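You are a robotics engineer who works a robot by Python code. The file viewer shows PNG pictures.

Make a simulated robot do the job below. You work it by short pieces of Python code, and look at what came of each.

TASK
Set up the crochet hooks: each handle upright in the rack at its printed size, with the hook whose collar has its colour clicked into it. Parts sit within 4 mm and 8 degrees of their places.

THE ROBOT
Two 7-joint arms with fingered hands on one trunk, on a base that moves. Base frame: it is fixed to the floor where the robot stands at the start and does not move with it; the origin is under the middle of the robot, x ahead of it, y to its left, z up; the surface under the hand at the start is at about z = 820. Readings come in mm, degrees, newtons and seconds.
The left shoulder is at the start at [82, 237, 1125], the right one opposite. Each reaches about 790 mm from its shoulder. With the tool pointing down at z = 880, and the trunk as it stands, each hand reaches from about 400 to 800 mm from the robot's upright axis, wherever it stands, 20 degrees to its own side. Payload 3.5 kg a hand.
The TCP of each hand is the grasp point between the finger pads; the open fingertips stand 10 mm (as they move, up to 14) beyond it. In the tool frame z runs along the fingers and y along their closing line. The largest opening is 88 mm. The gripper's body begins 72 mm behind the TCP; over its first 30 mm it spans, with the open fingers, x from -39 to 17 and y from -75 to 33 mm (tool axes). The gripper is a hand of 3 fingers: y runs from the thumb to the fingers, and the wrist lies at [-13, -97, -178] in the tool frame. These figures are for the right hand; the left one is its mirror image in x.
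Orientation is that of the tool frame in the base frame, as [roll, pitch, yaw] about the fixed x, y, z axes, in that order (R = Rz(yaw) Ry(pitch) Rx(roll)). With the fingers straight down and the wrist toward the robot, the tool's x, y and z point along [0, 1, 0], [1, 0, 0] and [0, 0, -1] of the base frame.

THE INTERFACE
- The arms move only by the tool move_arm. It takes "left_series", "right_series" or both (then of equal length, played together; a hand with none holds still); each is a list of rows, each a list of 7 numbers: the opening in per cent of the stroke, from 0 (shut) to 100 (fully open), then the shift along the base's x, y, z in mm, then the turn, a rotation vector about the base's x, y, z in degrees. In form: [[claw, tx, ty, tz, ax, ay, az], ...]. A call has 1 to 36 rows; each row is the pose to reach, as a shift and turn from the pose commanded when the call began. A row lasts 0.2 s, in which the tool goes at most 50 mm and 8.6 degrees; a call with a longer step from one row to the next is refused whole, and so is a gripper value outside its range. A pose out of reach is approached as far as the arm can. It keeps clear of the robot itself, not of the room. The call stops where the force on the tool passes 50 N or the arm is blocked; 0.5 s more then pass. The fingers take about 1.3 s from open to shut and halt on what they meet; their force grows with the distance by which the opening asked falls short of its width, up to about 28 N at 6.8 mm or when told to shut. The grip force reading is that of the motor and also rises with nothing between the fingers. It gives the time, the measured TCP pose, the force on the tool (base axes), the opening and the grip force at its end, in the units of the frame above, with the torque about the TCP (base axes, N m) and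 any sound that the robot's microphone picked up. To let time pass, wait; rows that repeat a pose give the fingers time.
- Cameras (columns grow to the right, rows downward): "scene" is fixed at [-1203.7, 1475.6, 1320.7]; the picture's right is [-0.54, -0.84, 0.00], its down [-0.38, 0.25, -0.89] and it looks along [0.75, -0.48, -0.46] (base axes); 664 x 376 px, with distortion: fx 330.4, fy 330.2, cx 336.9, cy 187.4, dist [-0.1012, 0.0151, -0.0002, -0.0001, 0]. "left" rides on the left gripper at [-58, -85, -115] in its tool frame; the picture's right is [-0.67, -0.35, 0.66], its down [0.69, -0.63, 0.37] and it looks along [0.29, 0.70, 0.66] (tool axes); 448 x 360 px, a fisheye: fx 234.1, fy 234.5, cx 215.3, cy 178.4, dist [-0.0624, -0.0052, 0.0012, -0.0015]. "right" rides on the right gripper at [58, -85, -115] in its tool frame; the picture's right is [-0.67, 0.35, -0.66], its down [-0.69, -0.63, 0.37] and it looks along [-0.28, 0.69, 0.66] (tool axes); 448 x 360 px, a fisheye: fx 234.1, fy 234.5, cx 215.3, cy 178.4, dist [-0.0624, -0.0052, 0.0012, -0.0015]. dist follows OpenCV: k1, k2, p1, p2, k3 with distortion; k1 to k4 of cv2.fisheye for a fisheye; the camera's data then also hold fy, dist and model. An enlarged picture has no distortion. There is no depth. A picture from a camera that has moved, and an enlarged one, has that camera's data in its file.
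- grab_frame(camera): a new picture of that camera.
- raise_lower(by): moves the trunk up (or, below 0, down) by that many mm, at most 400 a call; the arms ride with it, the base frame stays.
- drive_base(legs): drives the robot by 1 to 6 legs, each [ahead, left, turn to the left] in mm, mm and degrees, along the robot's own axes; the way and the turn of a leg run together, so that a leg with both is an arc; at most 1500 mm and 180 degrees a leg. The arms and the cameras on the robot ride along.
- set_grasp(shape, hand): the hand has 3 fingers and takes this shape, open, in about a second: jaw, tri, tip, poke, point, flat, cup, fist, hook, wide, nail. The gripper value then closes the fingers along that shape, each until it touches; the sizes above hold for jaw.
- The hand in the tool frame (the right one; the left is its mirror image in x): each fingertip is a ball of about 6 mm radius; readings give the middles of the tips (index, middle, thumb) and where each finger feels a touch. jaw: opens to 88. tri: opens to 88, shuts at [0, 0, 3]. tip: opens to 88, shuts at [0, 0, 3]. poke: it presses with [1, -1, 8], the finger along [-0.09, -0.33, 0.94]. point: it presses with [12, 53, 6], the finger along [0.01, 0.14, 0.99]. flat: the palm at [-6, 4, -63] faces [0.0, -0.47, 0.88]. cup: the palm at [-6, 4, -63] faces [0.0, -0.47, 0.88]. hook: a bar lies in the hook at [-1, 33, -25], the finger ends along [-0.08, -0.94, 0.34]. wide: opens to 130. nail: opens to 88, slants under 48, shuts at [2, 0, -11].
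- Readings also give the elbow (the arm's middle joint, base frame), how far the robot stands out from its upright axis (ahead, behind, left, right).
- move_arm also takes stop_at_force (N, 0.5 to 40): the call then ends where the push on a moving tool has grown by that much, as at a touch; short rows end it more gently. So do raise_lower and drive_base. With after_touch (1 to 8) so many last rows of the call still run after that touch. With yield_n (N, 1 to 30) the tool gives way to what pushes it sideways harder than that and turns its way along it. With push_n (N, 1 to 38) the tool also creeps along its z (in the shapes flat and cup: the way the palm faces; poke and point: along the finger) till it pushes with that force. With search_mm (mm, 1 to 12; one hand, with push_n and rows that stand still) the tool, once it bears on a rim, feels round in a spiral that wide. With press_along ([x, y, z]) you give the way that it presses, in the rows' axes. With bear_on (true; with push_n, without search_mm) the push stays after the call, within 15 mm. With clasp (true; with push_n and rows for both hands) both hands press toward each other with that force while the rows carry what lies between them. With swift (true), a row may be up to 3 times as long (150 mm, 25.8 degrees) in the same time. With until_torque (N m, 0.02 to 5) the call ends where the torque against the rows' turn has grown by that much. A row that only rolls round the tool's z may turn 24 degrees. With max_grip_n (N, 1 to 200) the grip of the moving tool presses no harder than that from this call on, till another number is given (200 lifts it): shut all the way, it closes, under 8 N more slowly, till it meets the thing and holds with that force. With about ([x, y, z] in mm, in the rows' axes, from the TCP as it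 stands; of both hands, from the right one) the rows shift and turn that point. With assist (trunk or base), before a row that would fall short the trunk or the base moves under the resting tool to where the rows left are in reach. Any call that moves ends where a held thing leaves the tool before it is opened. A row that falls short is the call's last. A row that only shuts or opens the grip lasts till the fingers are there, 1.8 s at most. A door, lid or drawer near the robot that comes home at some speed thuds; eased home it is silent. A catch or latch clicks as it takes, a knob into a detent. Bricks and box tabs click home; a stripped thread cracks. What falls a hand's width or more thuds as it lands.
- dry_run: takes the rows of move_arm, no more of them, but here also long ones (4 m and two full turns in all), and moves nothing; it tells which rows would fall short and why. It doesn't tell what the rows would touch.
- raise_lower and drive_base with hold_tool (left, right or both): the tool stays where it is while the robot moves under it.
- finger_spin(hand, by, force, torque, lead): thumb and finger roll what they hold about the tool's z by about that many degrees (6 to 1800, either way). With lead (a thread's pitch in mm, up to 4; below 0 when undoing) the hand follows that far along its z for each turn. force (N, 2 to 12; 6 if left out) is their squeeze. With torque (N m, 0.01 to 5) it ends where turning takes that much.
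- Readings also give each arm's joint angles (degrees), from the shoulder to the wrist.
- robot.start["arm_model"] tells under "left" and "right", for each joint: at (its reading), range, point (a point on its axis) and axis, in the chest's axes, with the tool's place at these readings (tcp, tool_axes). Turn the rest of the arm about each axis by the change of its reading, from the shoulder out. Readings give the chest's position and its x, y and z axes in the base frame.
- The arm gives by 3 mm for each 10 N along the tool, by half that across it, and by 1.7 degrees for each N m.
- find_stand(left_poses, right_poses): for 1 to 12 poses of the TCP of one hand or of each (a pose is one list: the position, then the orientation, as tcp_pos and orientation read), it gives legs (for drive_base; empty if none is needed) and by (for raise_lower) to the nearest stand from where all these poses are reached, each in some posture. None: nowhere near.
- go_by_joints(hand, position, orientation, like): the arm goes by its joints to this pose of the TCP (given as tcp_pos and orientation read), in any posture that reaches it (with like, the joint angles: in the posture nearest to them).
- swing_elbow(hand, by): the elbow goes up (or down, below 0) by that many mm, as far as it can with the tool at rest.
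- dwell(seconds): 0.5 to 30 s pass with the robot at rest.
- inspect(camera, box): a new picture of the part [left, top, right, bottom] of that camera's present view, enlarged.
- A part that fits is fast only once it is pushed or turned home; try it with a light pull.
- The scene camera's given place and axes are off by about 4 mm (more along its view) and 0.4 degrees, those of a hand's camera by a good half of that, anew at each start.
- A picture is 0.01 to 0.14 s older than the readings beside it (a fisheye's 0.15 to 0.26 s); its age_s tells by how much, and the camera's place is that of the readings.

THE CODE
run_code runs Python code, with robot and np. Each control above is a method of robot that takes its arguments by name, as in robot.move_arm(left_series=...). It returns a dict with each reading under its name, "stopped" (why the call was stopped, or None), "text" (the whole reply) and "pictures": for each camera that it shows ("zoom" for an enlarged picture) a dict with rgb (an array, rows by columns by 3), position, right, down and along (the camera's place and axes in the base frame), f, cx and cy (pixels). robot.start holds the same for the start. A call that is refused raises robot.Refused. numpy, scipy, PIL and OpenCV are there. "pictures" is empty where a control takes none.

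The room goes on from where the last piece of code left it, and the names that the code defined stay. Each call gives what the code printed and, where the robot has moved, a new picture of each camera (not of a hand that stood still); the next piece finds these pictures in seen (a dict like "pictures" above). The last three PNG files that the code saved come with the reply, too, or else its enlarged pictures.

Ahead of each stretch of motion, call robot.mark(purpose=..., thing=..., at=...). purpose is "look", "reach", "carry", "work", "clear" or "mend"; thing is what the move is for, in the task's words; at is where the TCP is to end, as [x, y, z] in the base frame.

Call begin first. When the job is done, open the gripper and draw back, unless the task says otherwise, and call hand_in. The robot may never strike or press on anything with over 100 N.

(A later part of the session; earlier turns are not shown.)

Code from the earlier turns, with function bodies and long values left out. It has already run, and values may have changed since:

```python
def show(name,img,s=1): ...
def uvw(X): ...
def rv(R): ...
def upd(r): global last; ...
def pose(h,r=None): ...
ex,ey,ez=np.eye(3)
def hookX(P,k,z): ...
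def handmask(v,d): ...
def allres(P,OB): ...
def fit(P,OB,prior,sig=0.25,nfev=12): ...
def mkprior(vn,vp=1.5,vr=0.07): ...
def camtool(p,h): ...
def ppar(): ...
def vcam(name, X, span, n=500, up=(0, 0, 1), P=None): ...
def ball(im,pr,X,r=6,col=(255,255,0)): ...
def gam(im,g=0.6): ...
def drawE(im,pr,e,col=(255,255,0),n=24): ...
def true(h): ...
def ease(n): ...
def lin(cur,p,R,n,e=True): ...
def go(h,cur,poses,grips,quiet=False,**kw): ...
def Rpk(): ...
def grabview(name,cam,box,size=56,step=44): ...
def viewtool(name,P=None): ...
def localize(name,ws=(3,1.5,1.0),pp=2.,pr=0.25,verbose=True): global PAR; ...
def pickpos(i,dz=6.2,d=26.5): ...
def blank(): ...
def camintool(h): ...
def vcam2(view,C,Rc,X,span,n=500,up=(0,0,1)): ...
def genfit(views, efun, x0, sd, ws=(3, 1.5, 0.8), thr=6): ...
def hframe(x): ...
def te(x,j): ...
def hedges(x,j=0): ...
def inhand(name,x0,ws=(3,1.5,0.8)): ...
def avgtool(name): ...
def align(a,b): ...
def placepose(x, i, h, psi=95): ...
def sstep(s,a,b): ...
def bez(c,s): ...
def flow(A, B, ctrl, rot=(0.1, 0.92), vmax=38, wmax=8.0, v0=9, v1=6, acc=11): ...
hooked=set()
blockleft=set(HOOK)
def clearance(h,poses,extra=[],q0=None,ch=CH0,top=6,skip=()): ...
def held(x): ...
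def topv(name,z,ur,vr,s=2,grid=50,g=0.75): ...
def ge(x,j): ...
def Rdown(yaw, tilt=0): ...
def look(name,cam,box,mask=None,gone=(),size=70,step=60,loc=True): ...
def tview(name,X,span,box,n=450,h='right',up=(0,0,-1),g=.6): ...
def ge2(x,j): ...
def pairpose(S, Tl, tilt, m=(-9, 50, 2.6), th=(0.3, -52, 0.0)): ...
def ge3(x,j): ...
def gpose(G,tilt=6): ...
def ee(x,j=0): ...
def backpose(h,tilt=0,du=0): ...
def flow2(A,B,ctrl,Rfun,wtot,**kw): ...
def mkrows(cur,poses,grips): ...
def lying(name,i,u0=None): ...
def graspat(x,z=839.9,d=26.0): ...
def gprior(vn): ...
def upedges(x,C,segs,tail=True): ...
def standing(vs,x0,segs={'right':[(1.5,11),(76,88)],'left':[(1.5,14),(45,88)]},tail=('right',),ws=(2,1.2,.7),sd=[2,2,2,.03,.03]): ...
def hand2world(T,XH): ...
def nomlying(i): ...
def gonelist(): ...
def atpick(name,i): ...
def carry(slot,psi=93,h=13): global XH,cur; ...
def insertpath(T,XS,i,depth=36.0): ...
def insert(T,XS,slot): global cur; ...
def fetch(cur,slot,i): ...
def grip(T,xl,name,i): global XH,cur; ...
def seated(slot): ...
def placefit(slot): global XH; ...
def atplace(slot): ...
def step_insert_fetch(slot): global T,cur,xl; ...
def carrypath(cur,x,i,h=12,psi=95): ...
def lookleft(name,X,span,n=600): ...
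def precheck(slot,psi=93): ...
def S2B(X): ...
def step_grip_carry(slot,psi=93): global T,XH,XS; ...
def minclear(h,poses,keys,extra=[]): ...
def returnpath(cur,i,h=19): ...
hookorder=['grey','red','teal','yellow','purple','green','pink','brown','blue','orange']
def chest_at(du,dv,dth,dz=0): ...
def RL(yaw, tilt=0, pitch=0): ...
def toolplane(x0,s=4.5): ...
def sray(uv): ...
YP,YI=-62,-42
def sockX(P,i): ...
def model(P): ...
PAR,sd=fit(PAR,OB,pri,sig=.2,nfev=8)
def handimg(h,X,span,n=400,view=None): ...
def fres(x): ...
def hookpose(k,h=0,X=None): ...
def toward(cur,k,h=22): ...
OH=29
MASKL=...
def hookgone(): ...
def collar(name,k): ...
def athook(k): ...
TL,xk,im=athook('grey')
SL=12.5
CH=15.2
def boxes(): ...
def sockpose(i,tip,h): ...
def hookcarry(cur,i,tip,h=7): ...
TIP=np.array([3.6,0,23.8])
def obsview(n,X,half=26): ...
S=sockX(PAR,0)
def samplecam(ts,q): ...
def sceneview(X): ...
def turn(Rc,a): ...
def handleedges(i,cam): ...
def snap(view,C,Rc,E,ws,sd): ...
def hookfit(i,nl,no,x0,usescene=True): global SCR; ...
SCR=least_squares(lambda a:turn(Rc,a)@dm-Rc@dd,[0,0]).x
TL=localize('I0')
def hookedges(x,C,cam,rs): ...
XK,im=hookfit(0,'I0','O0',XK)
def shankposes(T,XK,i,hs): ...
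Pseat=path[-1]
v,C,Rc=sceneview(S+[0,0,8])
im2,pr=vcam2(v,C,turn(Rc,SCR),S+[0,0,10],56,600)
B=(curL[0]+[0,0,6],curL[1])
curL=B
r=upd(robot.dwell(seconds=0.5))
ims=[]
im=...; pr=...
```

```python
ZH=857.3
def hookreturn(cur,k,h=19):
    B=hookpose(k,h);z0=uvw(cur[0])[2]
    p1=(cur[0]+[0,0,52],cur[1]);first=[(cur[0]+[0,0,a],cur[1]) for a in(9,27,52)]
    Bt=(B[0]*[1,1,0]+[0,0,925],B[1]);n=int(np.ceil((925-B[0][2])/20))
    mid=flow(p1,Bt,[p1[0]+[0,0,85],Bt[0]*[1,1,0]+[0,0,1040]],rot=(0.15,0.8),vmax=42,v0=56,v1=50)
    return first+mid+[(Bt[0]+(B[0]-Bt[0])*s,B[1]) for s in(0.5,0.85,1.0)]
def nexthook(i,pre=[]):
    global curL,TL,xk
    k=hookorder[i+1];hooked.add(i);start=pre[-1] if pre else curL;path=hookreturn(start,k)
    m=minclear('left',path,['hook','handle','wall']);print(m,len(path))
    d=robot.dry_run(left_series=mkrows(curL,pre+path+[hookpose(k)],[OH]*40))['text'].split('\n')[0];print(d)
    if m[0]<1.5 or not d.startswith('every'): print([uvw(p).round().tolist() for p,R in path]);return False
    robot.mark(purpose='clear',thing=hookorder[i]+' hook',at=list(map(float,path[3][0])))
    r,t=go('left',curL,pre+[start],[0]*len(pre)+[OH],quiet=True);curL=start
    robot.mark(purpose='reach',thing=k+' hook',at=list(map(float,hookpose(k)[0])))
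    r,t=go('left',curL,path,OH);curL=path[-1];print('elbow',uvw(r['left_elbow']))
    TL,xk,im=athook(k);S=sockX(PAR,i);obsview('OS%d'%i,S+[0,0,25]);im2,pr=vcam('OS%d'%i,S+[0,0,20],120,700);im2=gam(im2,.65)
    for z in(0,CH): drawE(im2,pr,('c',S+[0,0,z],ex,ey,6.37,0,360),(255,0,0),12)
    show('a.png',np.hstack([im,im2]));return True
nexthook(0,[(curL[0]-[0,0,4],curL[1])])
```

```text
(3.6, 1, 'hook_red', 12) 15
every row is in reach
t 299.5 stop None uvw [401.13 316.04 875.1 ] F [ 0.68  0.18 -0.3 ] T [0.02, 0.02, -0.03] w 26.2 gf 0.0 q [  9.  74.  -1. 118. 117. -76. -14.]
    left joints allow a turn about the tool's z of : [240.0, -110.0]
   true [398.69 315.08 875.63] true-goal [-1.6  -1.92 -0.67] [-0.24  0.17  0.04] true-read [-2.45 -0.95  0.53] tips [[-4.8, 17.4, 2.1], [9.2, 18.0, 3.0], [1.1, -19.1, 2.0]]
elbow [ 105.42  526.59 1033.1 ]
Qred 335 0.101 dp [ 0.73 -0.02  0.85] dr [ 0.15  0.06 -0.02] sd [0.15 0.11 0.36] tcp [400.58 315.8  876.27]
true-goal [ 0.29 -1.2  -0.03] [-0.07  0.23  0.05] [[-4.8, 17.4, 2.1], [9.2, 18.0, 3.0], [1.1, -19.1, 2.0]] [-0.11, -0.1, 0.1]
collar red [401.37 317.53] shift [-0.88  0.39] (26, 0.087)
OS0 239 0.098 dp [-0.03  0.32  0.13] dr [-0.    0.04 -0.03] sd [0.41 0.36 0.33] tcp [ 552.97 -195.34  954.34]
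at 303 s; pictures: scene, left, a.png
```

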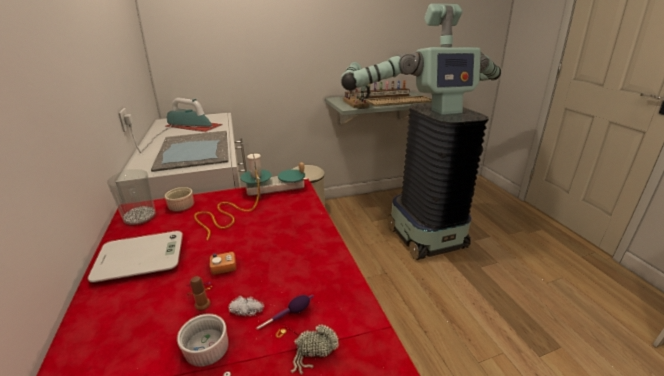

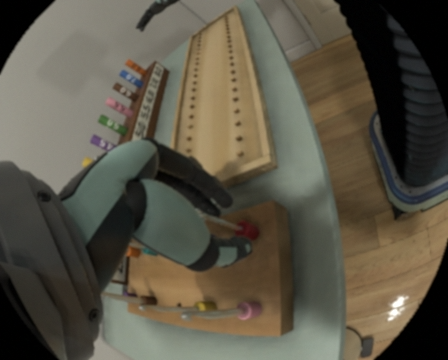

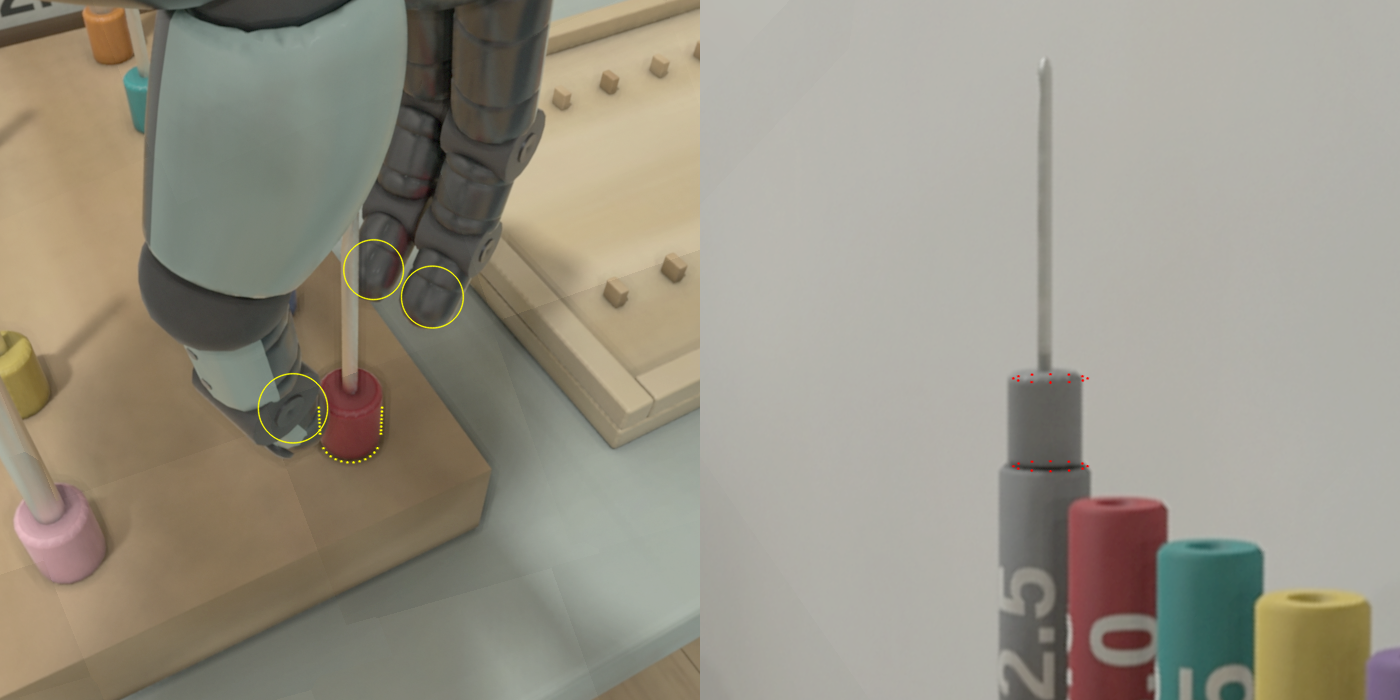

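```python
CH=15.6
def hookpose(k,h=0,X=None):
    R=RL(YP);X=hookX(PAR,k,0) if X is None else np.r_[X[:2],0]
    return S2B(X+[0,0,ZH+h])-R@np.array([0.4,0.6,0]),R
def circum(P_):
    P_=np.array(P_)[:,:2];A=2*(P_[1:]-P_[0]);b=(P_[1:]**2).sum(1)-(P_[0]**2).sum();return np.linalg.solve(A,b)
def hook_grip_carry(i):
    global curL,TL,XK,TIP
    k=hookorder[i];B=hookpose(k,0,xk)
    r,t=go('left',TL,lin(TL,*B,4)+[B],[OH]*4+[0],max_grip_n=5.5);curL=B
    r=upd(robot.dwell(seconds=0.5));tc=r.get('left_touch',[None]);print(tc,r['left_fingertips'],r['left_mean force'],r['left_grasp_force'])
    if not(r['left_grasp_force']>3.5 and all(a is not None for a in tc)): print('GRIP DOUBTFUL');return False
    c=circum(r['left_fingertips']);print('centre',c);blockleft.discard(k)
    TIP=np.array([TIPXY[0],TIPXY[1],ZH-PAR['bz']+SL-0.4]);path=hookcarry(curL,i,TIP)
    m=minclear('left',path,['hook','handle','wall'],[(TIP-[0,0,2.5],2.5)]);print(m,[uvw(p).round().tolist() for p,R in path])
    d=robot.dry_run(left_series=mkrows(curL,path+[sockpose(i,TIP,-18)],[0]*40))['text'].split('\n')[0];print(d)
    if m[0]<5 or not d.startswith('every'): return False
    robot.mark(purpose='carry',thing=k+' hook',at=list(map(float,sockpose(i,TIP,-SL)[0])))
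    r,t=go('left',curL,path,0);curL=path[-1];print('elbow',uvw(r['left_elbow']))
    if r['stopped']: return False
    return hook_measure(i)
def hook_measure(i):
    global TL,XK
    r=upd(robot.dwell(seconds=0.5));print(r.get('left_touch'),r['left_fingertips'],r['left_mean force'],r['left_grasp_force'])
    TL=look('I%d'%i,'left',[190,100,340,320],MASKL,hookgone()+['top%d'%j for j in hooked]+['sock%d'%j for j in hooked],56,48);print('true-goal',uvw(TL[0]-curL[0]),uvw(rv(TL[1]@curL[1].T)))
    obsview('O%d'%i,sockX(PAR,i));c=circum(r['left_fingertips'])
    x0=np.r_[uvw(TL[0]+TL[1]@np.r_[c,TIP[2]]),0,0];XK,im=hookfit(i,'I%d'%i,'O%d'%i,x0);show('a.png',im);return True
TIPXY=[2.0,0.5]
hook_grip_carry(1)
```

```text
t 307.5 stop None uvw [400.96 320.64 856.1 ] F [ 0.34  0.29 -0.3 ] T [0.02, -0.02, 0.01] w 7.3 gf 4.2 q [  8.  72.  -2. 117. 115. -76. -16.]
    left_touch : [[-2.8, 6.5, 3.1], [4.7, 4.4, 4.6], [-0.9, -4.8, 2.8]]
    left joints allow a turn about the tool's z of : [230.0, -110.0]
   true [399.26 319.19 856.69] true-goal [-1.48  1.32 -0.61] [-0.19  0.23  0.11] true-read [-1.7  -1.46  0.59] tips [[-5.0, 11.6, 3.0], [9.2, 6.8, 3.7], [-1.0, -9.9, 2.6]]
[[-3.3, 6.7, 2.3], [4.5, 3.4, 5.1], [-0.8, -4.6, 2.1]] [[-5.0, 11.6, 3.0], [8.8, 5.3, 3.0], [0.1, -10.1, 2.5]] [0.29, -0.75, 0.41] 4.0
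centre [-1.51  0.97]
(6.9, 15, 'handle1', 12) [[401.0, 318.0, 866.0], [401.0, 318.0, 885.0], [402.0, 317.0, 913.0], [411.0, 314.0, 947.0], [436.0, 307.0, 973.0], [470.0, 298.0, 985.0], [506.0, 290.0, 988.0], [542.0, 285.0, 986.0], [575.0, 282.0, 982.0], [600.0, 281.0, 976.0], [619.0, 282.0, 970.0], [630.0, 282.0, 964.0], [635.0, 283.0, 961.0]]
every row is in reach
t 311.1 stop None uvw [635.32 284.02 960.8 ] F [ 0.36  0.2  -1.3 ] T [0.0, 0.03, 0.01] w 7.1 gf 4.0 q [ 64.  56. -30.  74. 107. -86.   5.]
    left_touch : [[-3.3, 7.1, 2.6], [6.2, 4.0, 3.6], [-0.7, -5.6, 2.1]]
    left joints allow a turn about the tool's z of : [50.0, -150.0]
   true [632.55 281.86 960.01] true-goal [-2.67 -0.65 -0.99] [-0.05 -0.    0.06] true-read [-2.78 -2.16 -0.79] tips [[-5.0, 11.6, 3.0], [10.0, 5.6, 2.7], [-0.9, -9.5, 2.1]]
elbow [ 299.47  434.   1064.4 ]
[[-3.5, 7.3, 3.3], [5.8, 3.9, 3.1], [-1.0, -5.3, 1.6]] [[-5.0, 11.6, 3.0], [10.0, 5.6, 2.7], [-0.9, -9.5, 2.1]] [-0.03, -0.02, 0.2] 4.1
I1 285 0.102 dp [-0.13  0.08  0.5 ] dr [ 0.04 -0.08 -0.06] sd [0.28 0.35 0.21] tcp [633.99 282.91 960.95]
true-goal [-1.23  0.4  -0.06] [ 0.   -0.13  0.08]
O1 282 0.1 dp [0.21 0.08 0.08] dr [ 0.02  0.05 -0.01] sd [0.38 0.32 0.29] tcp [ 553.21 -195.46  954.3 ]
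tip-socket [-0.24 -1.3   5.85] lean deg [-3.31  1.37] [0.06 0.07 0.06 0.01 0.  ] (66, 0.056) tip in tool [ 1.35  2.33 27.18]
at 315 s; pictures: scene, left, a.png
```

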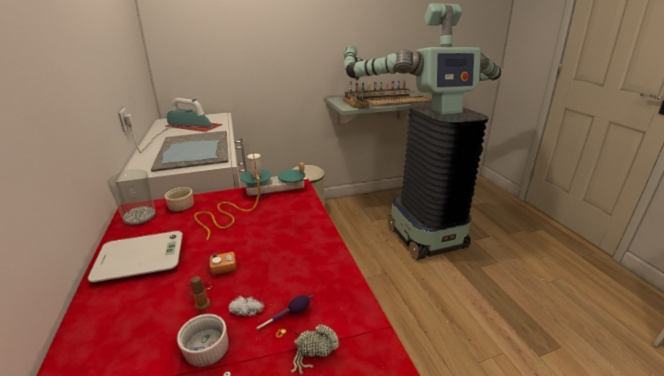

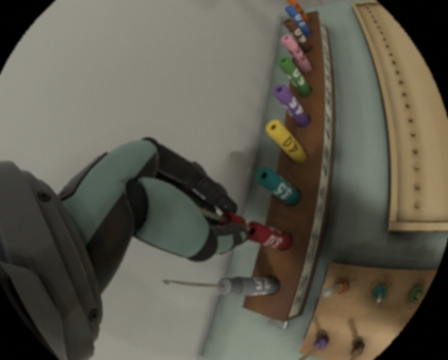

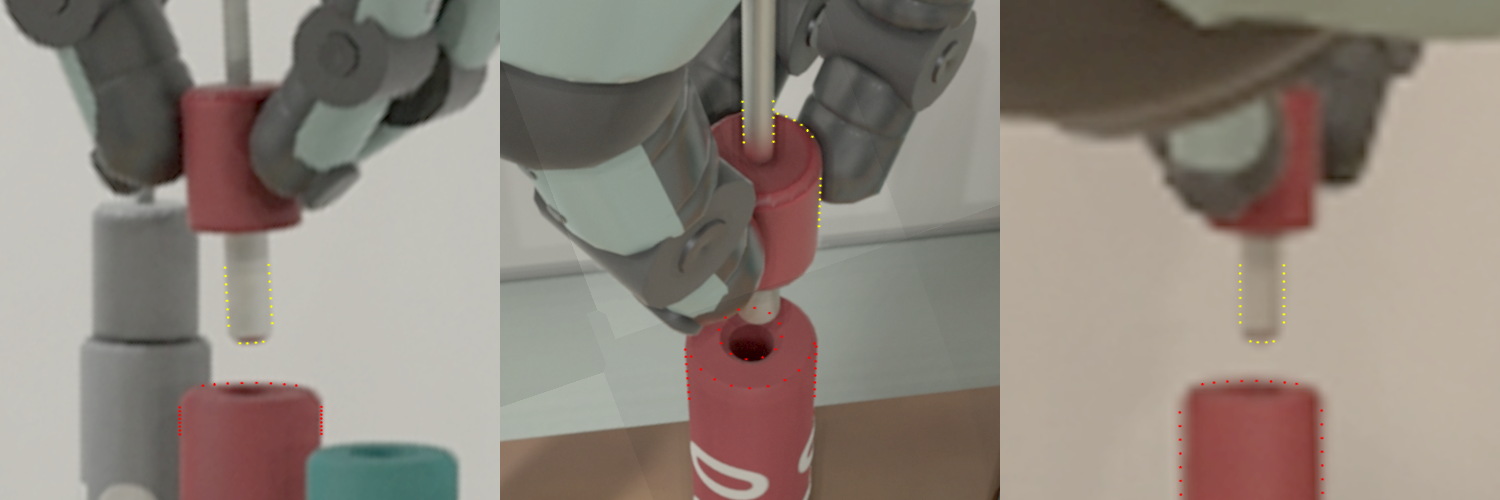

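```python
SEE=True;HEARD={}
def hook_insert(i):
    global curL,PRE
    k=hookorder[i];h0=XK[2]-sockX(PAR,i)[2]
    path=shankposes(TL,XK,i,[max(3.5,h0-2.5),1.5,-1.0,-4.5,-8.5,-11,-12.5])
    r,t=go('left',TL,path,0,stop_at_force=3);Pseat=path[-1]
    if r['stopped']: print('STOPPED EARLY',r['stopped']);return False
    robot.mark(purpose='work',thing=k+' hook',at=list(map(float,Pseat[0])))
    heard=str(r.get('heard',''))
    r,t=go('left',Pseat,[Pseat]*5,0,max_grip_n=11,push_n=10);heard+=str(r.get('heard',''));HEARD[i]=heard
    z=(t[0][2]+pose('left')[0][2])/2;F=r['left_force'][2]
    curL=(np.r_[Pseat[0][:2],z-0.6*F],Pseat[1]);PRE=[(np.r_[Pseat[0][:2],z-0.5],Pseat[1])]
    print('HEARD',heard,'sink',Pseat[0][2]-z);return 'snap' in heard
def hookpose(k,h=0,X=None):
    R=RL(YP);X=hookX(PAR,k,0) if X is None else np.r_[X[:2],0]
    return S2B(X+[0,0,ZH+h])-R@np.array([1.0,0.8,0]),R
if hook_insert(1): nexthook(1,PRE)
```

```text
t 318.4 stop None uvw [636.88 284.01 942.9 ] F [-0.75 -0.3   1.1 ] T [-0.02, -0.01, -0.03] w 8.1 gf 3.7 q [ 65.  54. -32.  70. 107. -88.   4.]
    left_touch : [[-3.3, 7.1, 3.6], [4.5, 3.8, 3.3], [-1.1, -6.1, 2.1]]
    left joints allow a turn about the tool's z of : [40.0, -130.0]
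   true [635.66 284.2  942.47] true-goal [-0.15  0.63 -0.24] [ 0.17 -0.16 -0.06] true-read [-1.22  0.19 -0.43] tips [[-4.6, 9.7, 2.0], [9.2, 5.4, 3.7], [-0.9, -9.5, 2.1]]
t 319.7 stop None uvw [637.19 283.99 940.2 ] F [ 0.35 -0.94  8.3 ] T [-0.02, 0.03, 0.04] w 7.4 gf 10.4 q [ 65.  54. -31.  70. 106. -88.   4.]
    left_mean force : [-0.03, -0.66, 6.64]
    left_touch : [[-3.6, 7.4, 3.1], [4.4, 2.5, 2.9], [-0.8, -5.3, 0.4]]
    right_mean force : [-0.39, 0.02, 0.08]
    left joints allow a turn about the tool's z of : [40.0, -130.0]
    heard : snap
   true [633.88 283.96 938.88] true-goal [-1.93  0.4  -3.83] [ 0.04 -0.28  0.05] true-read [-3.32 -0.02 -1.32] tips [[-4.6, 9.7, 2.0], [9.0, 3.9, 2.8], [-1.3, -9.7, 2.0]]
HEARD snap sink 3.1727140397332505
(2.7, 0, 'hook_set1', 0) 13
every row is in reach
t 324.2 stop None uvw [528.2  318.77 876.2 ] F [ 0.07  0.53 -0.5 ] T [0.01, -0.01, 0.02] w 27.7 gf 0.0 q [ 39.  63. -19.  90. 117. -86. -18.]
    left joints allow a turn about the tool's z of : [80.0, -130.0]
   true [526.5  317.01 876.16] true-goal [-0.13 -0.64 -0.14] [-0.06  0.06  0.38] true-read [-1.7  -1.76 -0.04] tips [[-5.1, 18.5, 3.0], [8.4, 19.0, 2.9], [0.2, -18.5, 2.4]]
elbow [ 215.78  485.03 1015.2 ]
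Qteal 318 0.055 dp [-0.49  0.21  0.73] dr [ 0.1   0.09 -0.05] sd [0.17 0.08 0.14] tcp [526.62 317.83 876.94]
true-goal [-0.01  0.19  0.64] [-0.    0.11  0.34] [[-5.1, 18.5, 3.0], [8.4, 19.0, 2.9], [0.2, -18.5, 2.4]] [0.26, -0.08, -0.1]
collar teal [527.37 317.82] shift [-0.52  0.41] (26, 0.038)
OS1 263 0.082 dp [-0.12  0.04  0.1 ] dr [ 0.01  0.03 -0.02] sd [0.39 0.34 0.28] tcp [ 552.95 -195.61  954.34]
at 327 s; pictures: scene, left, a.png
```

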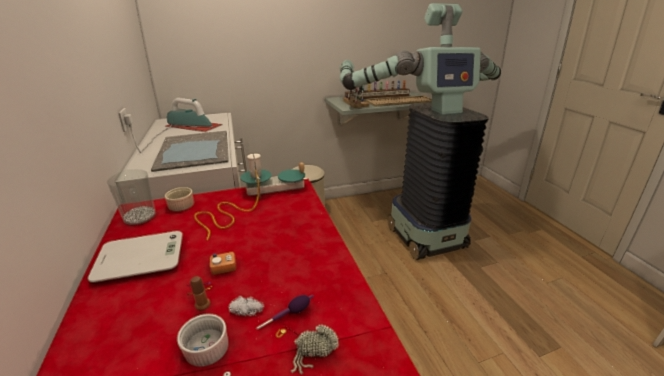

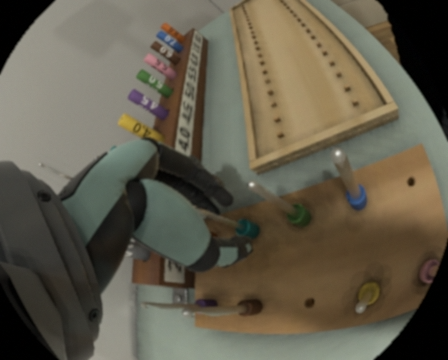

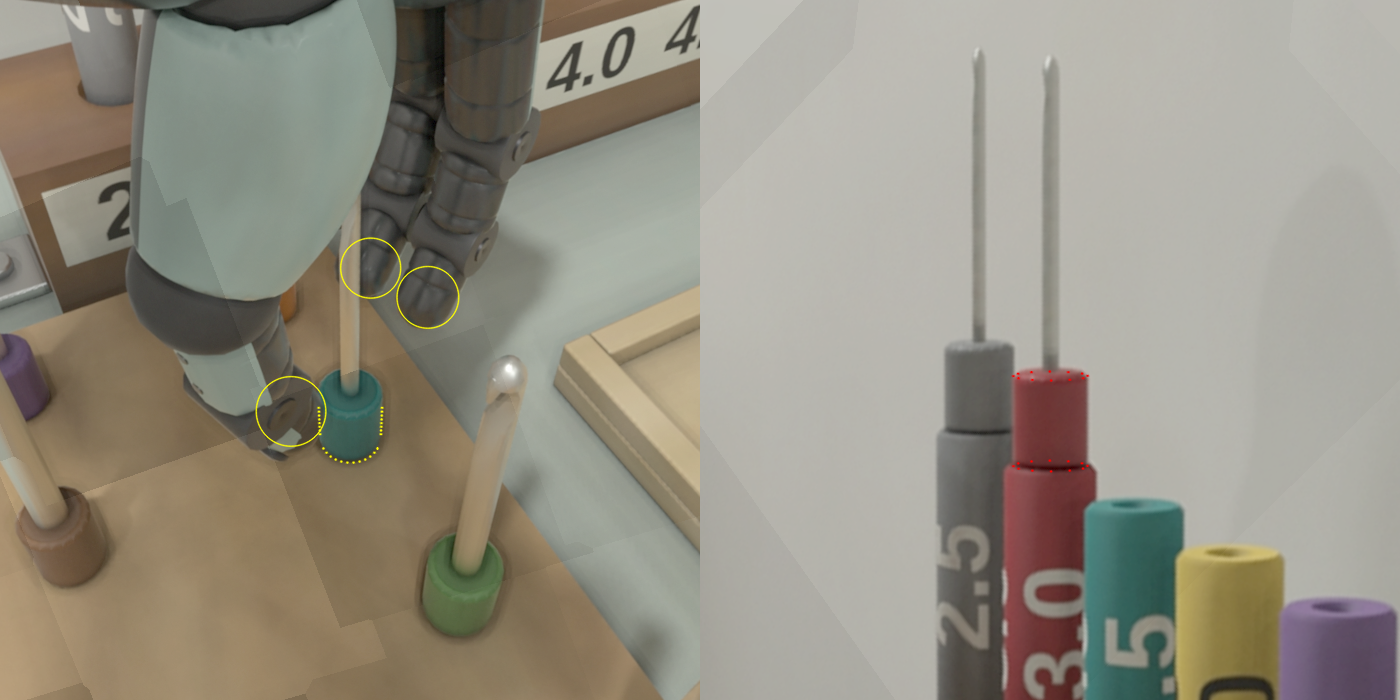

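```python
hook_grip_carry(2)
```

```text
t 332.0 stop None uvw [526.11 319.25 858.  ] F [-0.1  -0.03  0.1 ] T [0.02, 0.07, -0.04] w 8.5 gf 4.1 q [ 37.  61. -18.  89. 116. -86. -20.]
    left_touch : [[-3.2, 6.2, 3.7], [6.0, 6.0, 4.0], [0.1, -5.7, 2.0]]
    left joints allow a turn about the tool's z of : [90.0, -130.0]
   true [523.75 318.51 856.92] true-goal [-2.36  0.45 -0.38] [-0.04  0.2  -0.13] true-read [-2.35 -0.75 -1.08] tips [[-5.3, 8.5, 2.8], [8.7, 7.3, 2.7], [0.2, -11.9, 2.0]]
[[-2.5, 5.3, 4.3], [5.5, 4.7, 2.7], [0.1, -5.1, 1.8]] [[-4.5, 8.8, 3.7], [8.7, 7.3, 2.7], [0.3, -10.8, 1.9]] [-0.3, -0.95, 0.49] 3.7
centre [ 1.16 -0.2 ]
(7.2, 15, 'handle2', 10) [[526.0, 318.0, 866.0], [526.0, 318.0, 885.0], [526.0, 317.0, 914.0], [527.0, 310.0, 950.0], [533.0, 288.0, 979.0], [550.0, 263.0, 988.0], [575.0, 244.0, 985.0], [600.0, 237.0, 978.0], [619.0, 236.0, 971.0], [630.0, 236.0, 965.0], [636.0, 236.0, 961.0]]
every row is in reach
t 335.3 stop None uvw [636.06 237.07 961.2 ] F [-0.14 -0.24  0.2 ] T [-0.01, 0.0, -0.04] w 5.3 gf 4.0 q [ 66.  53. -32.  77. 103. -86.  10.]
    left_touch : [[-3.3, 3.8, 4.5], [5.5, 5.0, 3.8], [0.6, -6.7, 2.8]]
    left joints allow a turn about the tool's z of : [50.0, -120.0]
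   true [634.35 236.48 961.25] true-goal [-1.25  0.12 -0.01] [ 0.02 -0.14 -0.48] true-read [-1.71 -0.59  0.05] tips [[-5.4, 8.1, 3.6], [9.1, 7.2, 3.5], [0.3, -10.8, 1.9]]
elbow [ 313.43  415.85 1057.7 ]
[[-2.9, 3.8, 3.6], [6.3, 4.1, 4.3], [0.3, -7.4, 3.3]] [[-5.4, 8.1, 3.6], [9.1, 7.2, 3.5], [0.4, -11.4, 3.0]] [0.1, 0.08, -0.13] 3.8
I2 322 0.11 dp [ 0.3  -0.2   0.19] dr [ 0.09 -0.05  0.03] sd [0.26 0.33 0.21] tcp [635.64 237.05 961.34]
true-goal [0.04 0.7  0.08] [ 0.12 -0.17 -0.45]
O2 320 0.096 dp [0.18 0.05 0.02] dr [ 0.03  0.06 -0.02] sd [0.36 0.28 0.27] tcp [ 553.19 -195.5   954.24]
tip-socket [-1.29  0.44  5.53] lean deg [0.55 3.67] [0.06 0.05 0.06 0.01 0.  ] (70, 0.063) tip in tool [ 0.82 -0.35 27.63]
at 339 s; pictures: scene, left, a.png
```

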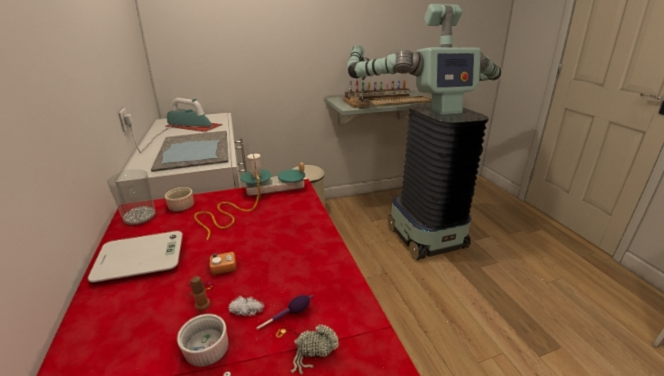

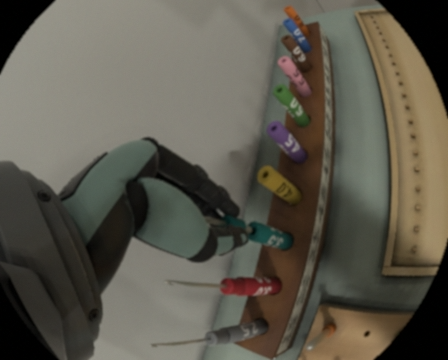

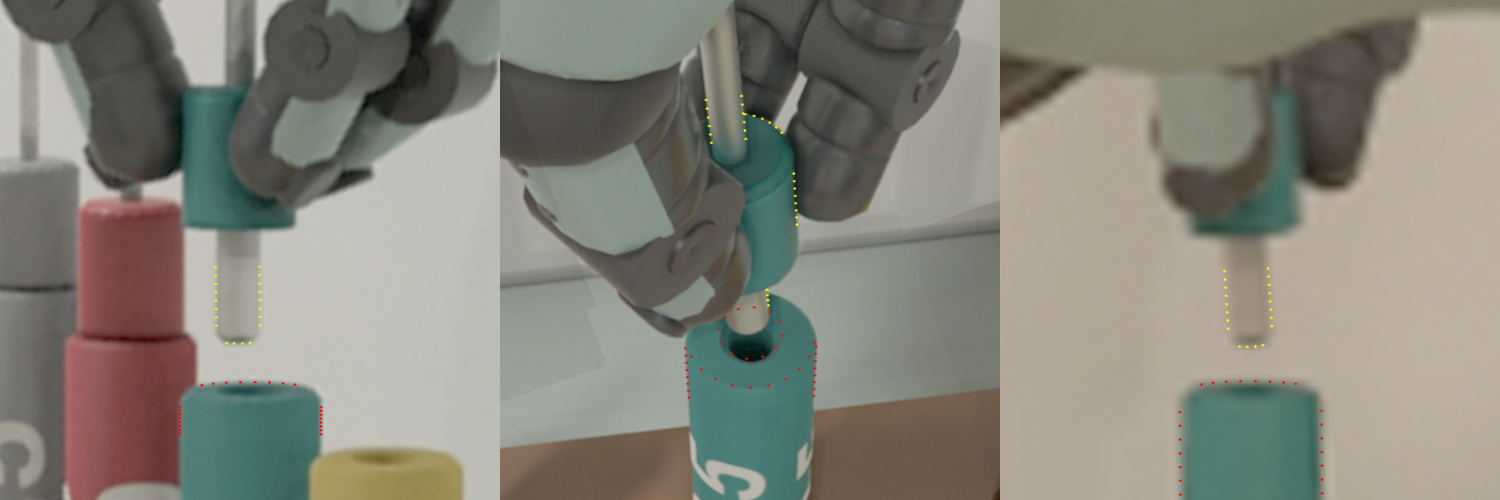

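```python
ok=hook_insert(2)
print(ok)
if ok: nexthook(2,PRE)
```

```text
t 342.5 stop None uvw [638.76 234.67 941.9 ] F [-1.24 -0.01  0.9 ] T [0.0, 0.01, 0.02] w 5.2 gf 4.4 q [ 66.  52. -34.  78.  99. -85.  11.]
    left_touch : [[-3.5, 4.5, 3.6], [6.1, 4.5, 4.0], [1.0, -7.5, 3.1]]
    left joints allow a turn about the tool's z of : [50.0, -120.0]
   true [635.33 233.6  941.83] true-goal [-1.34 -1.24 -1.36] [-0.34  0.1   0.07] true-read [-3.42 -1.07 -0.07] tips [[-5.4, 8.1, 3.6], [9.1, 7.2, 3.5], [0.4, -11.4, 3.0]]
t 343.7 stop None uvw [637.3 234.7 940.3] F [ 0.08 -0.29  9.1 ] T [-0.01, -0.01, 0.02] w 4.4 gf 11.0 q [ 66.  52. -34.  78.  98. -84.  10.]
    left_mean force : [-0.02, -0.23, 6.83]
    left_touch : [[-2.1, 3.5, 3.1], [7.0, 3.7, 2.9], [-0.2, -5.9, 2.4]]
    right_mean force : [0.04, 0.09, -0.09]
    left joints allow a turn about the tool's z of : [50.0, -120.0]
    heard : snap
   true [635.32 233.03 938.44] true-goal [-1.35 -1.81 -4.74] [-0.44 -0.17  0.01] true-read [-1.98 -1.67 -1.86] tips [[-6.2, 6.5, 3.2], [10.0, 6.3, 2.9], [-0.1, -9.8, 2.3]]
HEARD snap sink 3.814747529889928
True
(2.0, 2, 'hook_set2', 0) 15
every row is in reach
t 348.7 stop None uvw [444.97 377.88 878.8 ] F [-0.05  0.19 -0.7 ] T [0.03, -0.04, 0.03] w 25.2 gf 0.2 q [ 16.  73.  -2. 102. 125. -84. -24.]
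    left joints allow a turn about the tool's z of : [70.0, -130.0]
   true [442.69 377.74 878.84] true-goal [-0.06  0.41  2.54] [-0.2   0.2   0.38] true-read [-2.28 -0.15  0.04] tips [[-4.7, 17.6, 3.1], [9.5, 18.0, 3.1], [-0.4, -19.8, 3.0]]
elbow [ 123.99  521.23 1034.  ]
Qyellow 335 0.082 dp [-0.13 -0.43  0.21] dr [ 0.17  0.04 -0.11] sd [0.17 0.1  0.24] tcp [443.5  377.52 879.1 ]
true-goal [0.75 0.19 2.8 ] [-0.04  0.22  0.23] [[-4.7, 17.6, 3.1], [9.5, 18.0, 3.1], [-0.4, -19.8, 3.0]] [-0.17, 0.06, -0.18]
collar yellow [444.1  377.06] shift [ 0.09 -0.03] (28, 0.08)
OS2 283 0.094 dp [-0.07  0.19  0.12] dr [ 0.01  0.04 -0.02] sd [0.38 0.32 0.28] tcp [ 552.94 -195.44  954.36]
at 352 s; pictures: scene, left, a.png
```

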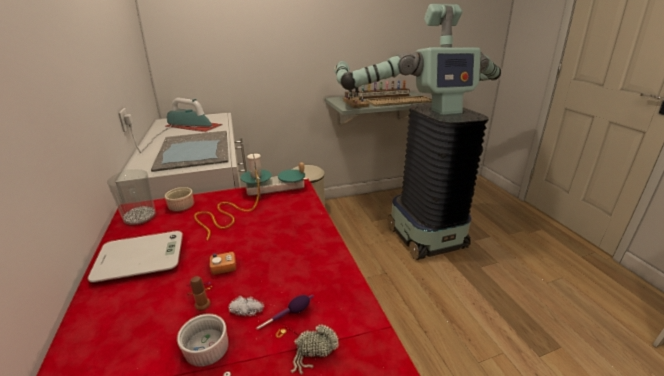

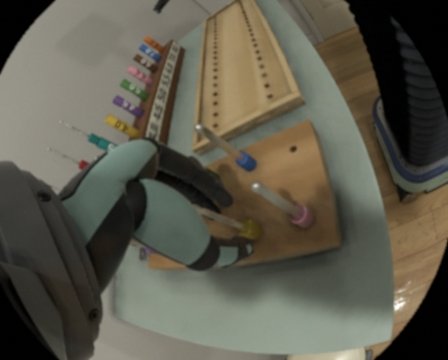

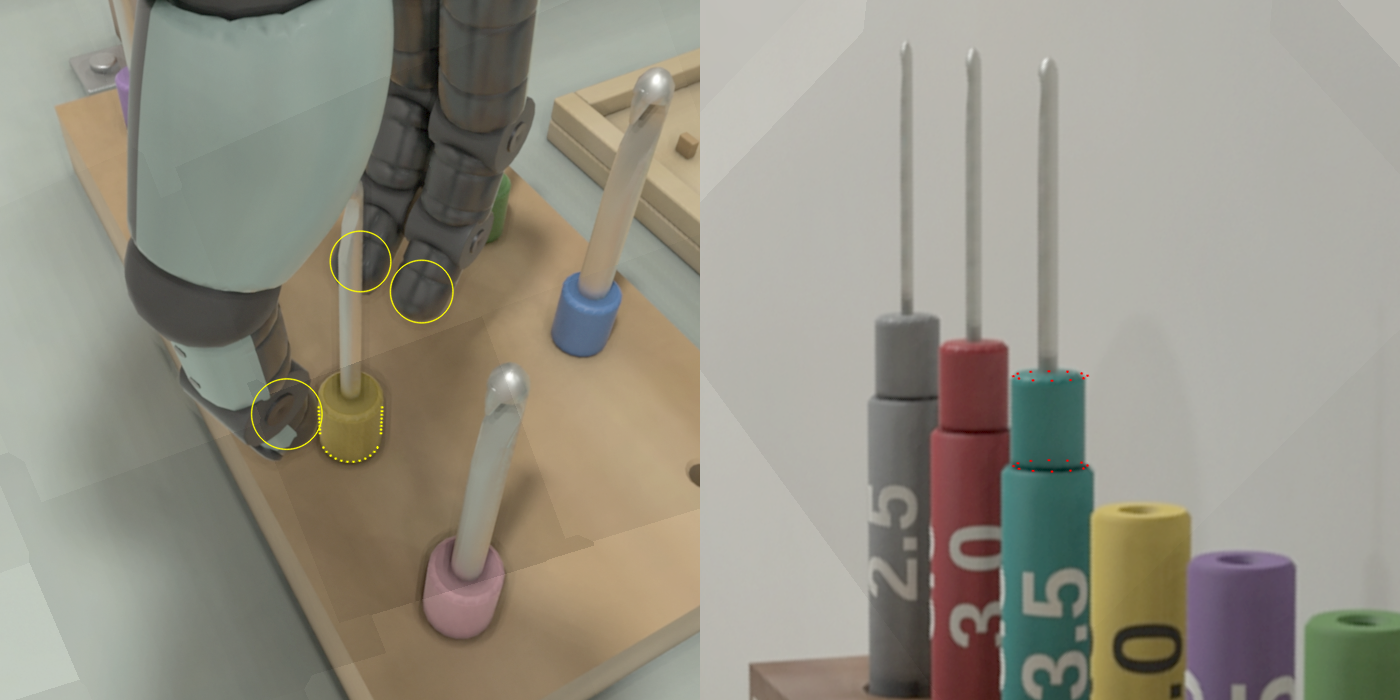

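```python
hook_grip_carry(3)
```

```text
t 356.5 stop None uvw [442.39 379.07 856.  ] F [0.19 0.05 0.5 ] T [0.01, -0.01, 0.03] w 6.6 gf 6.0 q [ 14.  71.  -2. 101. 123. -83. -26.]
    left_touch : [[-3.0, 6.1, 3.6], [6.7, 5.4, 2.4], [-0.2, -4.3, 2.8]]
    left joints allow a turn about the tool's z of : [220.0, -130.0]
   true [441.12 378.1  855.11] true-goal [-1.72  0.8  -2.19] [-0.14 -0.13  0.29] true-read [-1.27 -0.97 -0.89] tips [[-5.6, 10.2, 3.1], [8.5, 8.2, 2.1], [-0.2, -9.9, 2.0]]
[[-2.3, 5.9, 3.2], [6.4, 5.6, 3.5], [0.2, -6.6, 3.3]] [[-5.2, 9.4, 3.2], [9.3, 7.0, 2.5], [0.0, -10.0, 3.0]] [0.05, -0.23, -0.54] 5.6
centre [0.79 0.61]
(7.1, 15, 'handle3', 13) [[443.0, 377.0, 866.0], [443.0, 377.0, 885.0], [444.0, 375.0, 913.0], [450.0, 363.0, 946.0], [463.0, 338.0, 969.0], [481.0, 307.0, 981.0], [501.0, 277.0, 986.0], [525.0, 248.0, 988.0], [551.0, 222.0, 986.0], [577.0, 203.0, 982.0], [601.0, 193.0, 976.0], [619.0, 189.0, 970.0], [630.0, 189.0, 964.0], [635.0, 189.0, 961.0]]
every row is in reach
t 360.8 stop None uvw [635.8  190.37 960.2 ] F [ 0.05  0.22 -0.1 ] T [-0.04, -0.06, 0.0] w 5.3 gf 5.4 q [ 69.  50. -36.  79.  99. -85.  17.]
    left_touch : [[-3.9, 6.5, 3.3], [6.0, 5.1, 3.3], [0.2, -5.0, 3.2]]
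    left joints allow a turn about the tool's z of : [60.0, -140.0]
   true [633.29 188.32 959.21] true-goal [-2.03 -0.94 -1.94] [-0.12  0.18 -0.13] true-read [-2.52 -2.05 -0.99] tips [[-5.1, 10.3, 3.4], [8.9, 7.8, 2.9], [0.0, -10.0, 3.0]]
elbow [ 326.4   395.58 1059.5 ]
[[-2.5, 6.0, 3.6], [6.0, 5.0, 2.4], [0.1, -4.5, 3.1]] [[-5.1, 10.3, 3.4], [8.9, 7.8, 2.9], [0.0, -10.0, 3.0]] [-0.03, -0.18, -0.39] 5.7
I3 323 0.102 dp [0.59 0.5  0.03] dr [-0.08  0.01 -0.05] sd [0.23 0.32 0.21] tcp [635.   189.79 959.78]
true-goal [-0.33  0.52 -1.37] [-0.21  0.14 -0.21]
O3 352 0.101 dp [ 0.09 -0.15 -0.03] dr [ 0.03  0.05 -0.02] sd [0.36 0.27 0.26] tcp [ 553.16 -195.71  954.22]
tip-socket [-1.1   0.16  5.49] lean deg [ 0.3 -0.5] [0.06 0.05 0.05 0.01 0.  ] (70, 0.051) tip in tool [ 1.33  0.15 26.22]
at 365 s; pictures: scene, left, a.png
```

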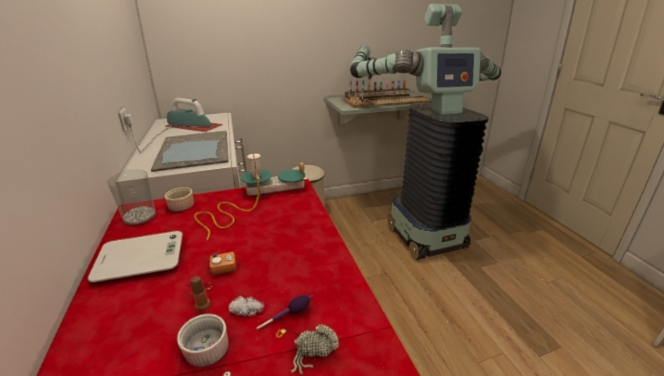

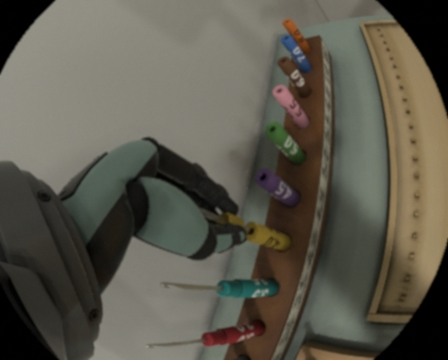

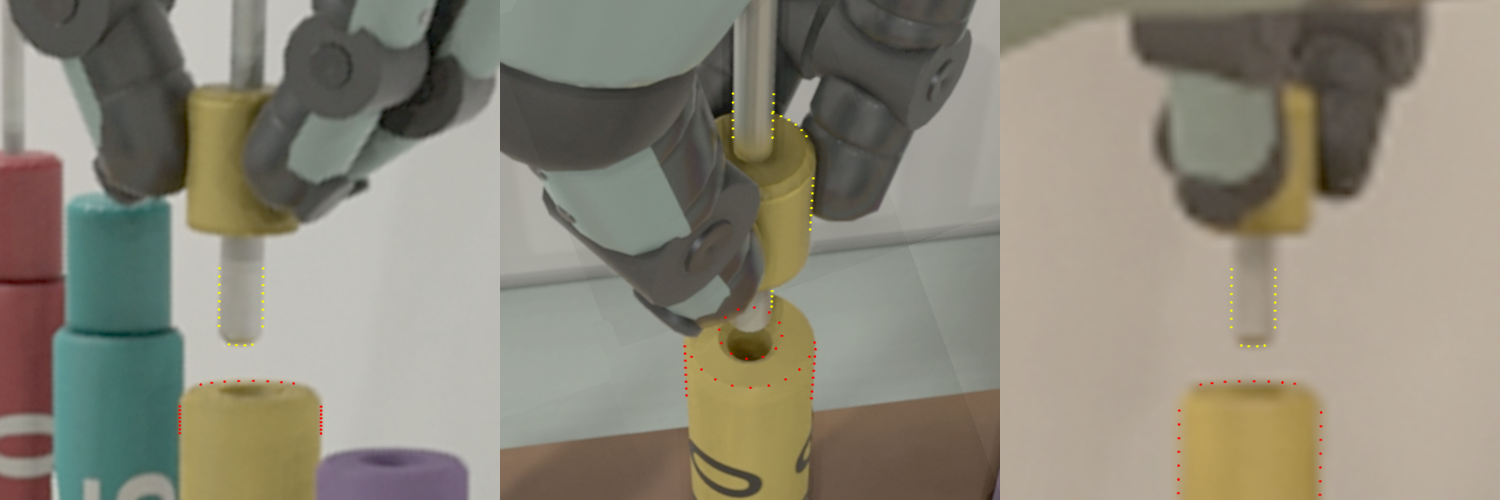

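```python
ok=hook_insert(3)
print(ok)
if ok: nexthook(3,PRE)
```

```text
t 368.7 stop None uvw [636.53 190.36 941.3 ] F [-0.    0.41 -0.1 ] T [-0.01, 0.03, 0.0] w 5.2 gf 5.0 q [ 67.  49. -36.  79.  97. -82.  15.]
    left_touch : [[-3.5, 6.5, 2.8], [5.5, 5.2, 3.0], [0.5, -5.9, 2.3]]
    left joints allow a turn about the tool's z of : [60.0, -120.0]
   true [635.15 188.74 941.52] true-goal [-0.81 -1.12 -0.26] [ 0.44 -0.15  0.13] true-read [-1.38 -1.61  0.22] tips [[-5.6, 9.4, 2.5], [8.9, 7.8, 2.9], [0.0, -10.0, 3.0]]
t 369.9 stop None uvw [636.42 189.19 938.3 ] F [-0.65 -0.69  9.3 ] T [0.04, -0.02, -0.01] w 4.9 gf 11.1 q [ 66.  49. -35.  79.  97. -82.  15.]
    left_mean force : [0.01, -0.08, 7.38]
    left_touch : [[-3.2, 5.5, 2.6], [7.2, 4.2, 2.5], [0.7, -4.6, 2.5]]
    right_mean force : [-0.11, 0.17, -0.15]
    left joints allow a turn about the tool's z of : [60.0, -120.0]
    heard : snap
   true [635.06 188.37 939.92] true-goal [-0.89 -1.49 -1.87] [ 0.24 -0.52  0.03] true-read [-1.36 -0.82  1.62] tips [[-5.9, 8.2, 3.3], [10.6, 7.2, 2.6], [1.9, -9.1, 2.1]]
HEARD snap sink 2.6768272714332397
True
(3.1, 2, 'hook_set3', 0) 14
every row is in reach
t 375.3 stop None uvw [569.33 377.53 878.  ] F [-0.29 -0.49 -0.7 ] T [-0.01, 0.03, -0.01] w 24.8 gf 0.2 q [ 47.  61. -19.  70. 123. -93. -29.]
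    left joints allow a turn about the tool's z of : [50.0, -140.0]
   true [567.63 378.5  876.56] true-goal [-0.75  0.9   0.26] [ 0.03 -0.06  0.31] true-read [-1.7   0.97 -1.44] tips [[-5.2, 17.4, 3.3], [8.7, 19.0, 3.4], [0.5, -18.7, 2.0]]
elbow [ 247.53  470.82 1024.1 ]
Qpurple 254 0.051 dp [-0.17 -0.4   0.45] dr [ 0.02  0.01 -0.13] sd [0.24 0.13 0.17] tcp [568.17 377.41 877.6 ]
true-goal [-0.22 -0.18  1.3 ] [ 0.05 -0.06  0.18] [[-5.2, 17.4, 3.3], [8.7, 19.0, 3.4], [0.5, -18.7, 2.0]] [-0.03, -0.07, 0.13]
collar purple [569.02 377.57] shift [-0.62  0.21] (23, 0.052)
OS3 291 0.096 dp [-0.02 -0.05  0.17] dr [ 0.01  0.04 -0.  ] sd [0.37 0.31 0.3 ] tcp [ 553.02 -195.64  954.41]
at 379 s; pictures: scene, left, a.png
```

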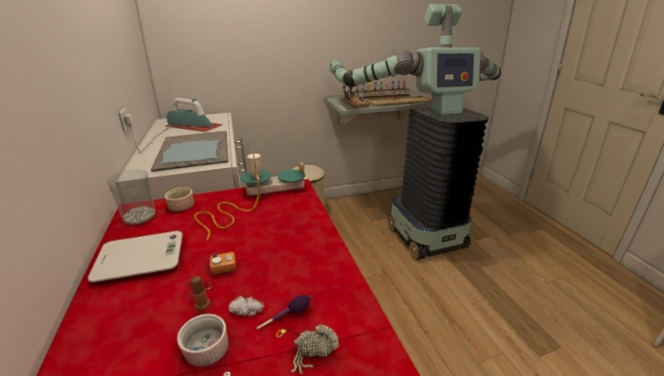

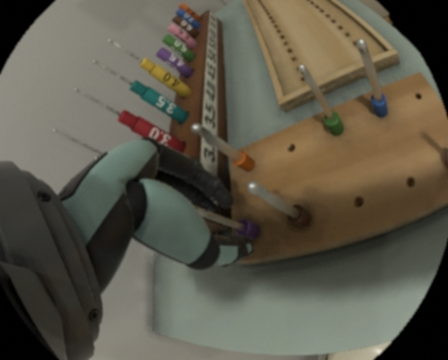

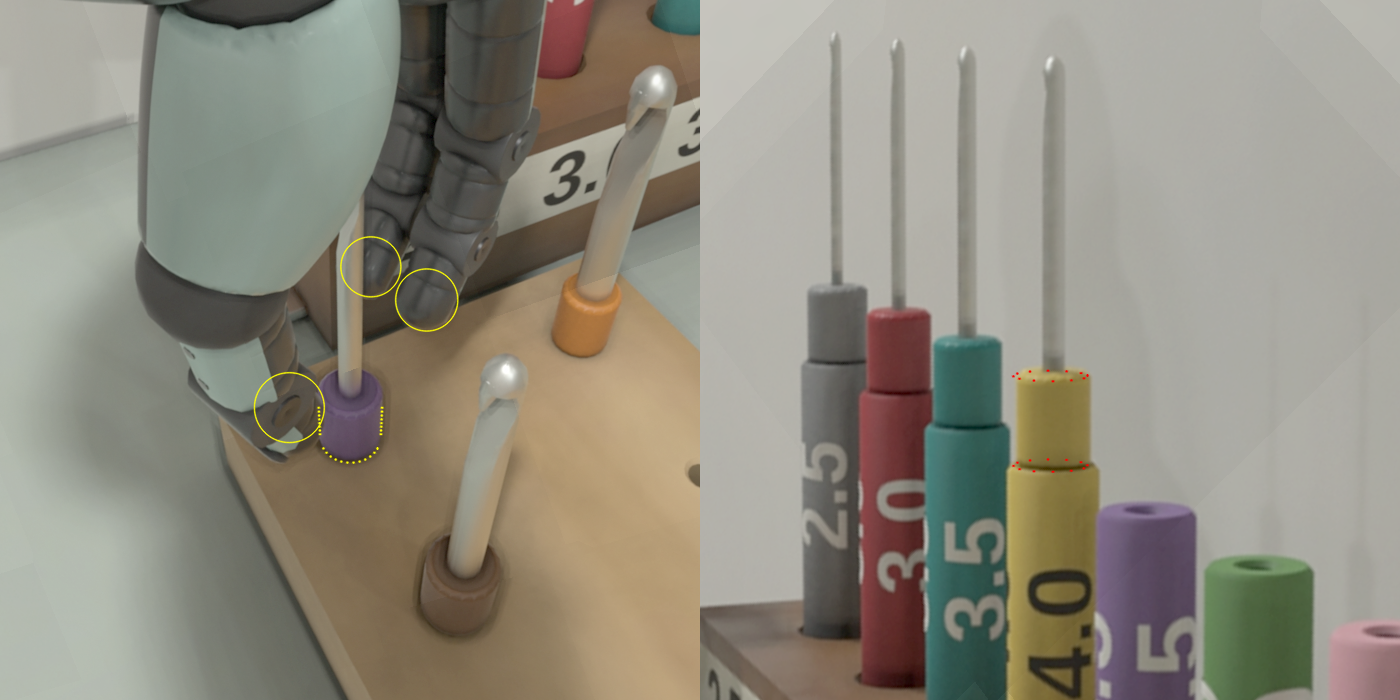

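```python
hook_grip_carry(4)
```

```text
t 383.0 stop None uvw [568.9  377.21 857.7 ] F [-0.37  0.63  0.9 ] T [-0.01, 0.0, -0.02] w 5.7 gf 4.3 q [ 46.  59. -19.  69. 121. -92. -32.]
    left_touch : [[-2.3, 6.1, 2.8], [6.3, 6.7, 3.0], [1.2, -4.9, 3.2]]
    left joints allow a turn about the tool's z of : [50.0, -150.0]
   true [567.66 376.42 857.03] true-goal [-0.1  -1.38 -0.27] [-0.05 -0.06  0.34] true-read [-1.24 -0.79 -0.67] tips [[-4.8, 10.5, 3.2], [9.7, 9.8, 2.8], [0.3, -9.6, 3.3]]
[[-2.8, 6.5, 3.2], [5.4, 6.3, 3.3], [1.3, -4.7, 2.4]] [[-5.1, 8.5, 5.0], [9.7, 9.8, 2.8], [0.1, -9.8, 2.9]] [-0.34, 0.09, 0.16] 4.4
centre [3.02 0.92]
(7.1, 15, 'handle4', 12) [[568.0, 378.0, 867.0], [568.0, 377.0, 887.0], [567.0, 374.0, 918.0], [565.0, 356.0, 951.0], [563.0, 323.0, 972.0], [562.0, 285.0, 982.0], [564.0, 246.0, 987.0], [570.0, 208.0, 988.0], [582.0, 174.0, 985.0], [600.0, 153.0, 978.0], [618.0, 145.0, 971.0], [631.0, 144.0, 965.0], [636.0, 144.0, 961.0]]
every row is in reach
t 386.7 stop None uvw [637.6  144.53 963.  ] F [ 0.67  0.59 -0.4 ] T [-0.02, 0.04, -0.02] w 5.5 gf 3.9 q [ 72.  45. -38.  80.  95. -85.  22.]
    left_touch : [[-3.5, 6.1, 3.1], [7.0, 6.1, 3.0], [1.2, -4.8, 3.3]]
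    left joints allow a turn about the tool's z of : [60.0, -110.0]
   true [635.92 144.47 960.96] true-goal [-0.34 -0.01 -0.2 ] [-0.05 -0.14 -0.03] true-read [-1.67 -0.05 -2.04] tips [[-5.1, 7.9, 3.8], [9.0, 9.7, 2.6], [0.1, -9.8, 2.9]]
elbow [ 340.08  377.35 1060.6 ]
[[-2.2, 6.0, 3.7], [7.2, 5.9, 3.4], [1.1, -5.6, 3.6]] [[-5.1, 7.9, 3.8], [9.7, 8.9, 3.3], [-0.3, -9.6, 3.5]] [-0.13, 0.15, -0.23] 3.7
I4 329 0.09 dp [-0.29  0.43  0.01] dr [-0.02  0.09 -0.12] sd [0.22 0.33 0.22] tcp [636.45 144.53 961.38]
true-goal [0.19 0.04 0.21] [-0.03 -0.17 -0.09]
O4 368 0.091 dp [-0.07 -0.5  -0.04] dr [ 0.05  0.04 -0.01] sd [0.34 0.25 0.26] tcp [ 553.1  -196.06  954.25]
tip-socket [1.15 0.34 6.23] lean deg [0.78 0.45] [0.06 0.05 0.06 0.01 0.  ] (70, 0.048) tip in tool [ 2.82  0.94 27.07]
at 390 s; pictures: scene, left, a.png
```

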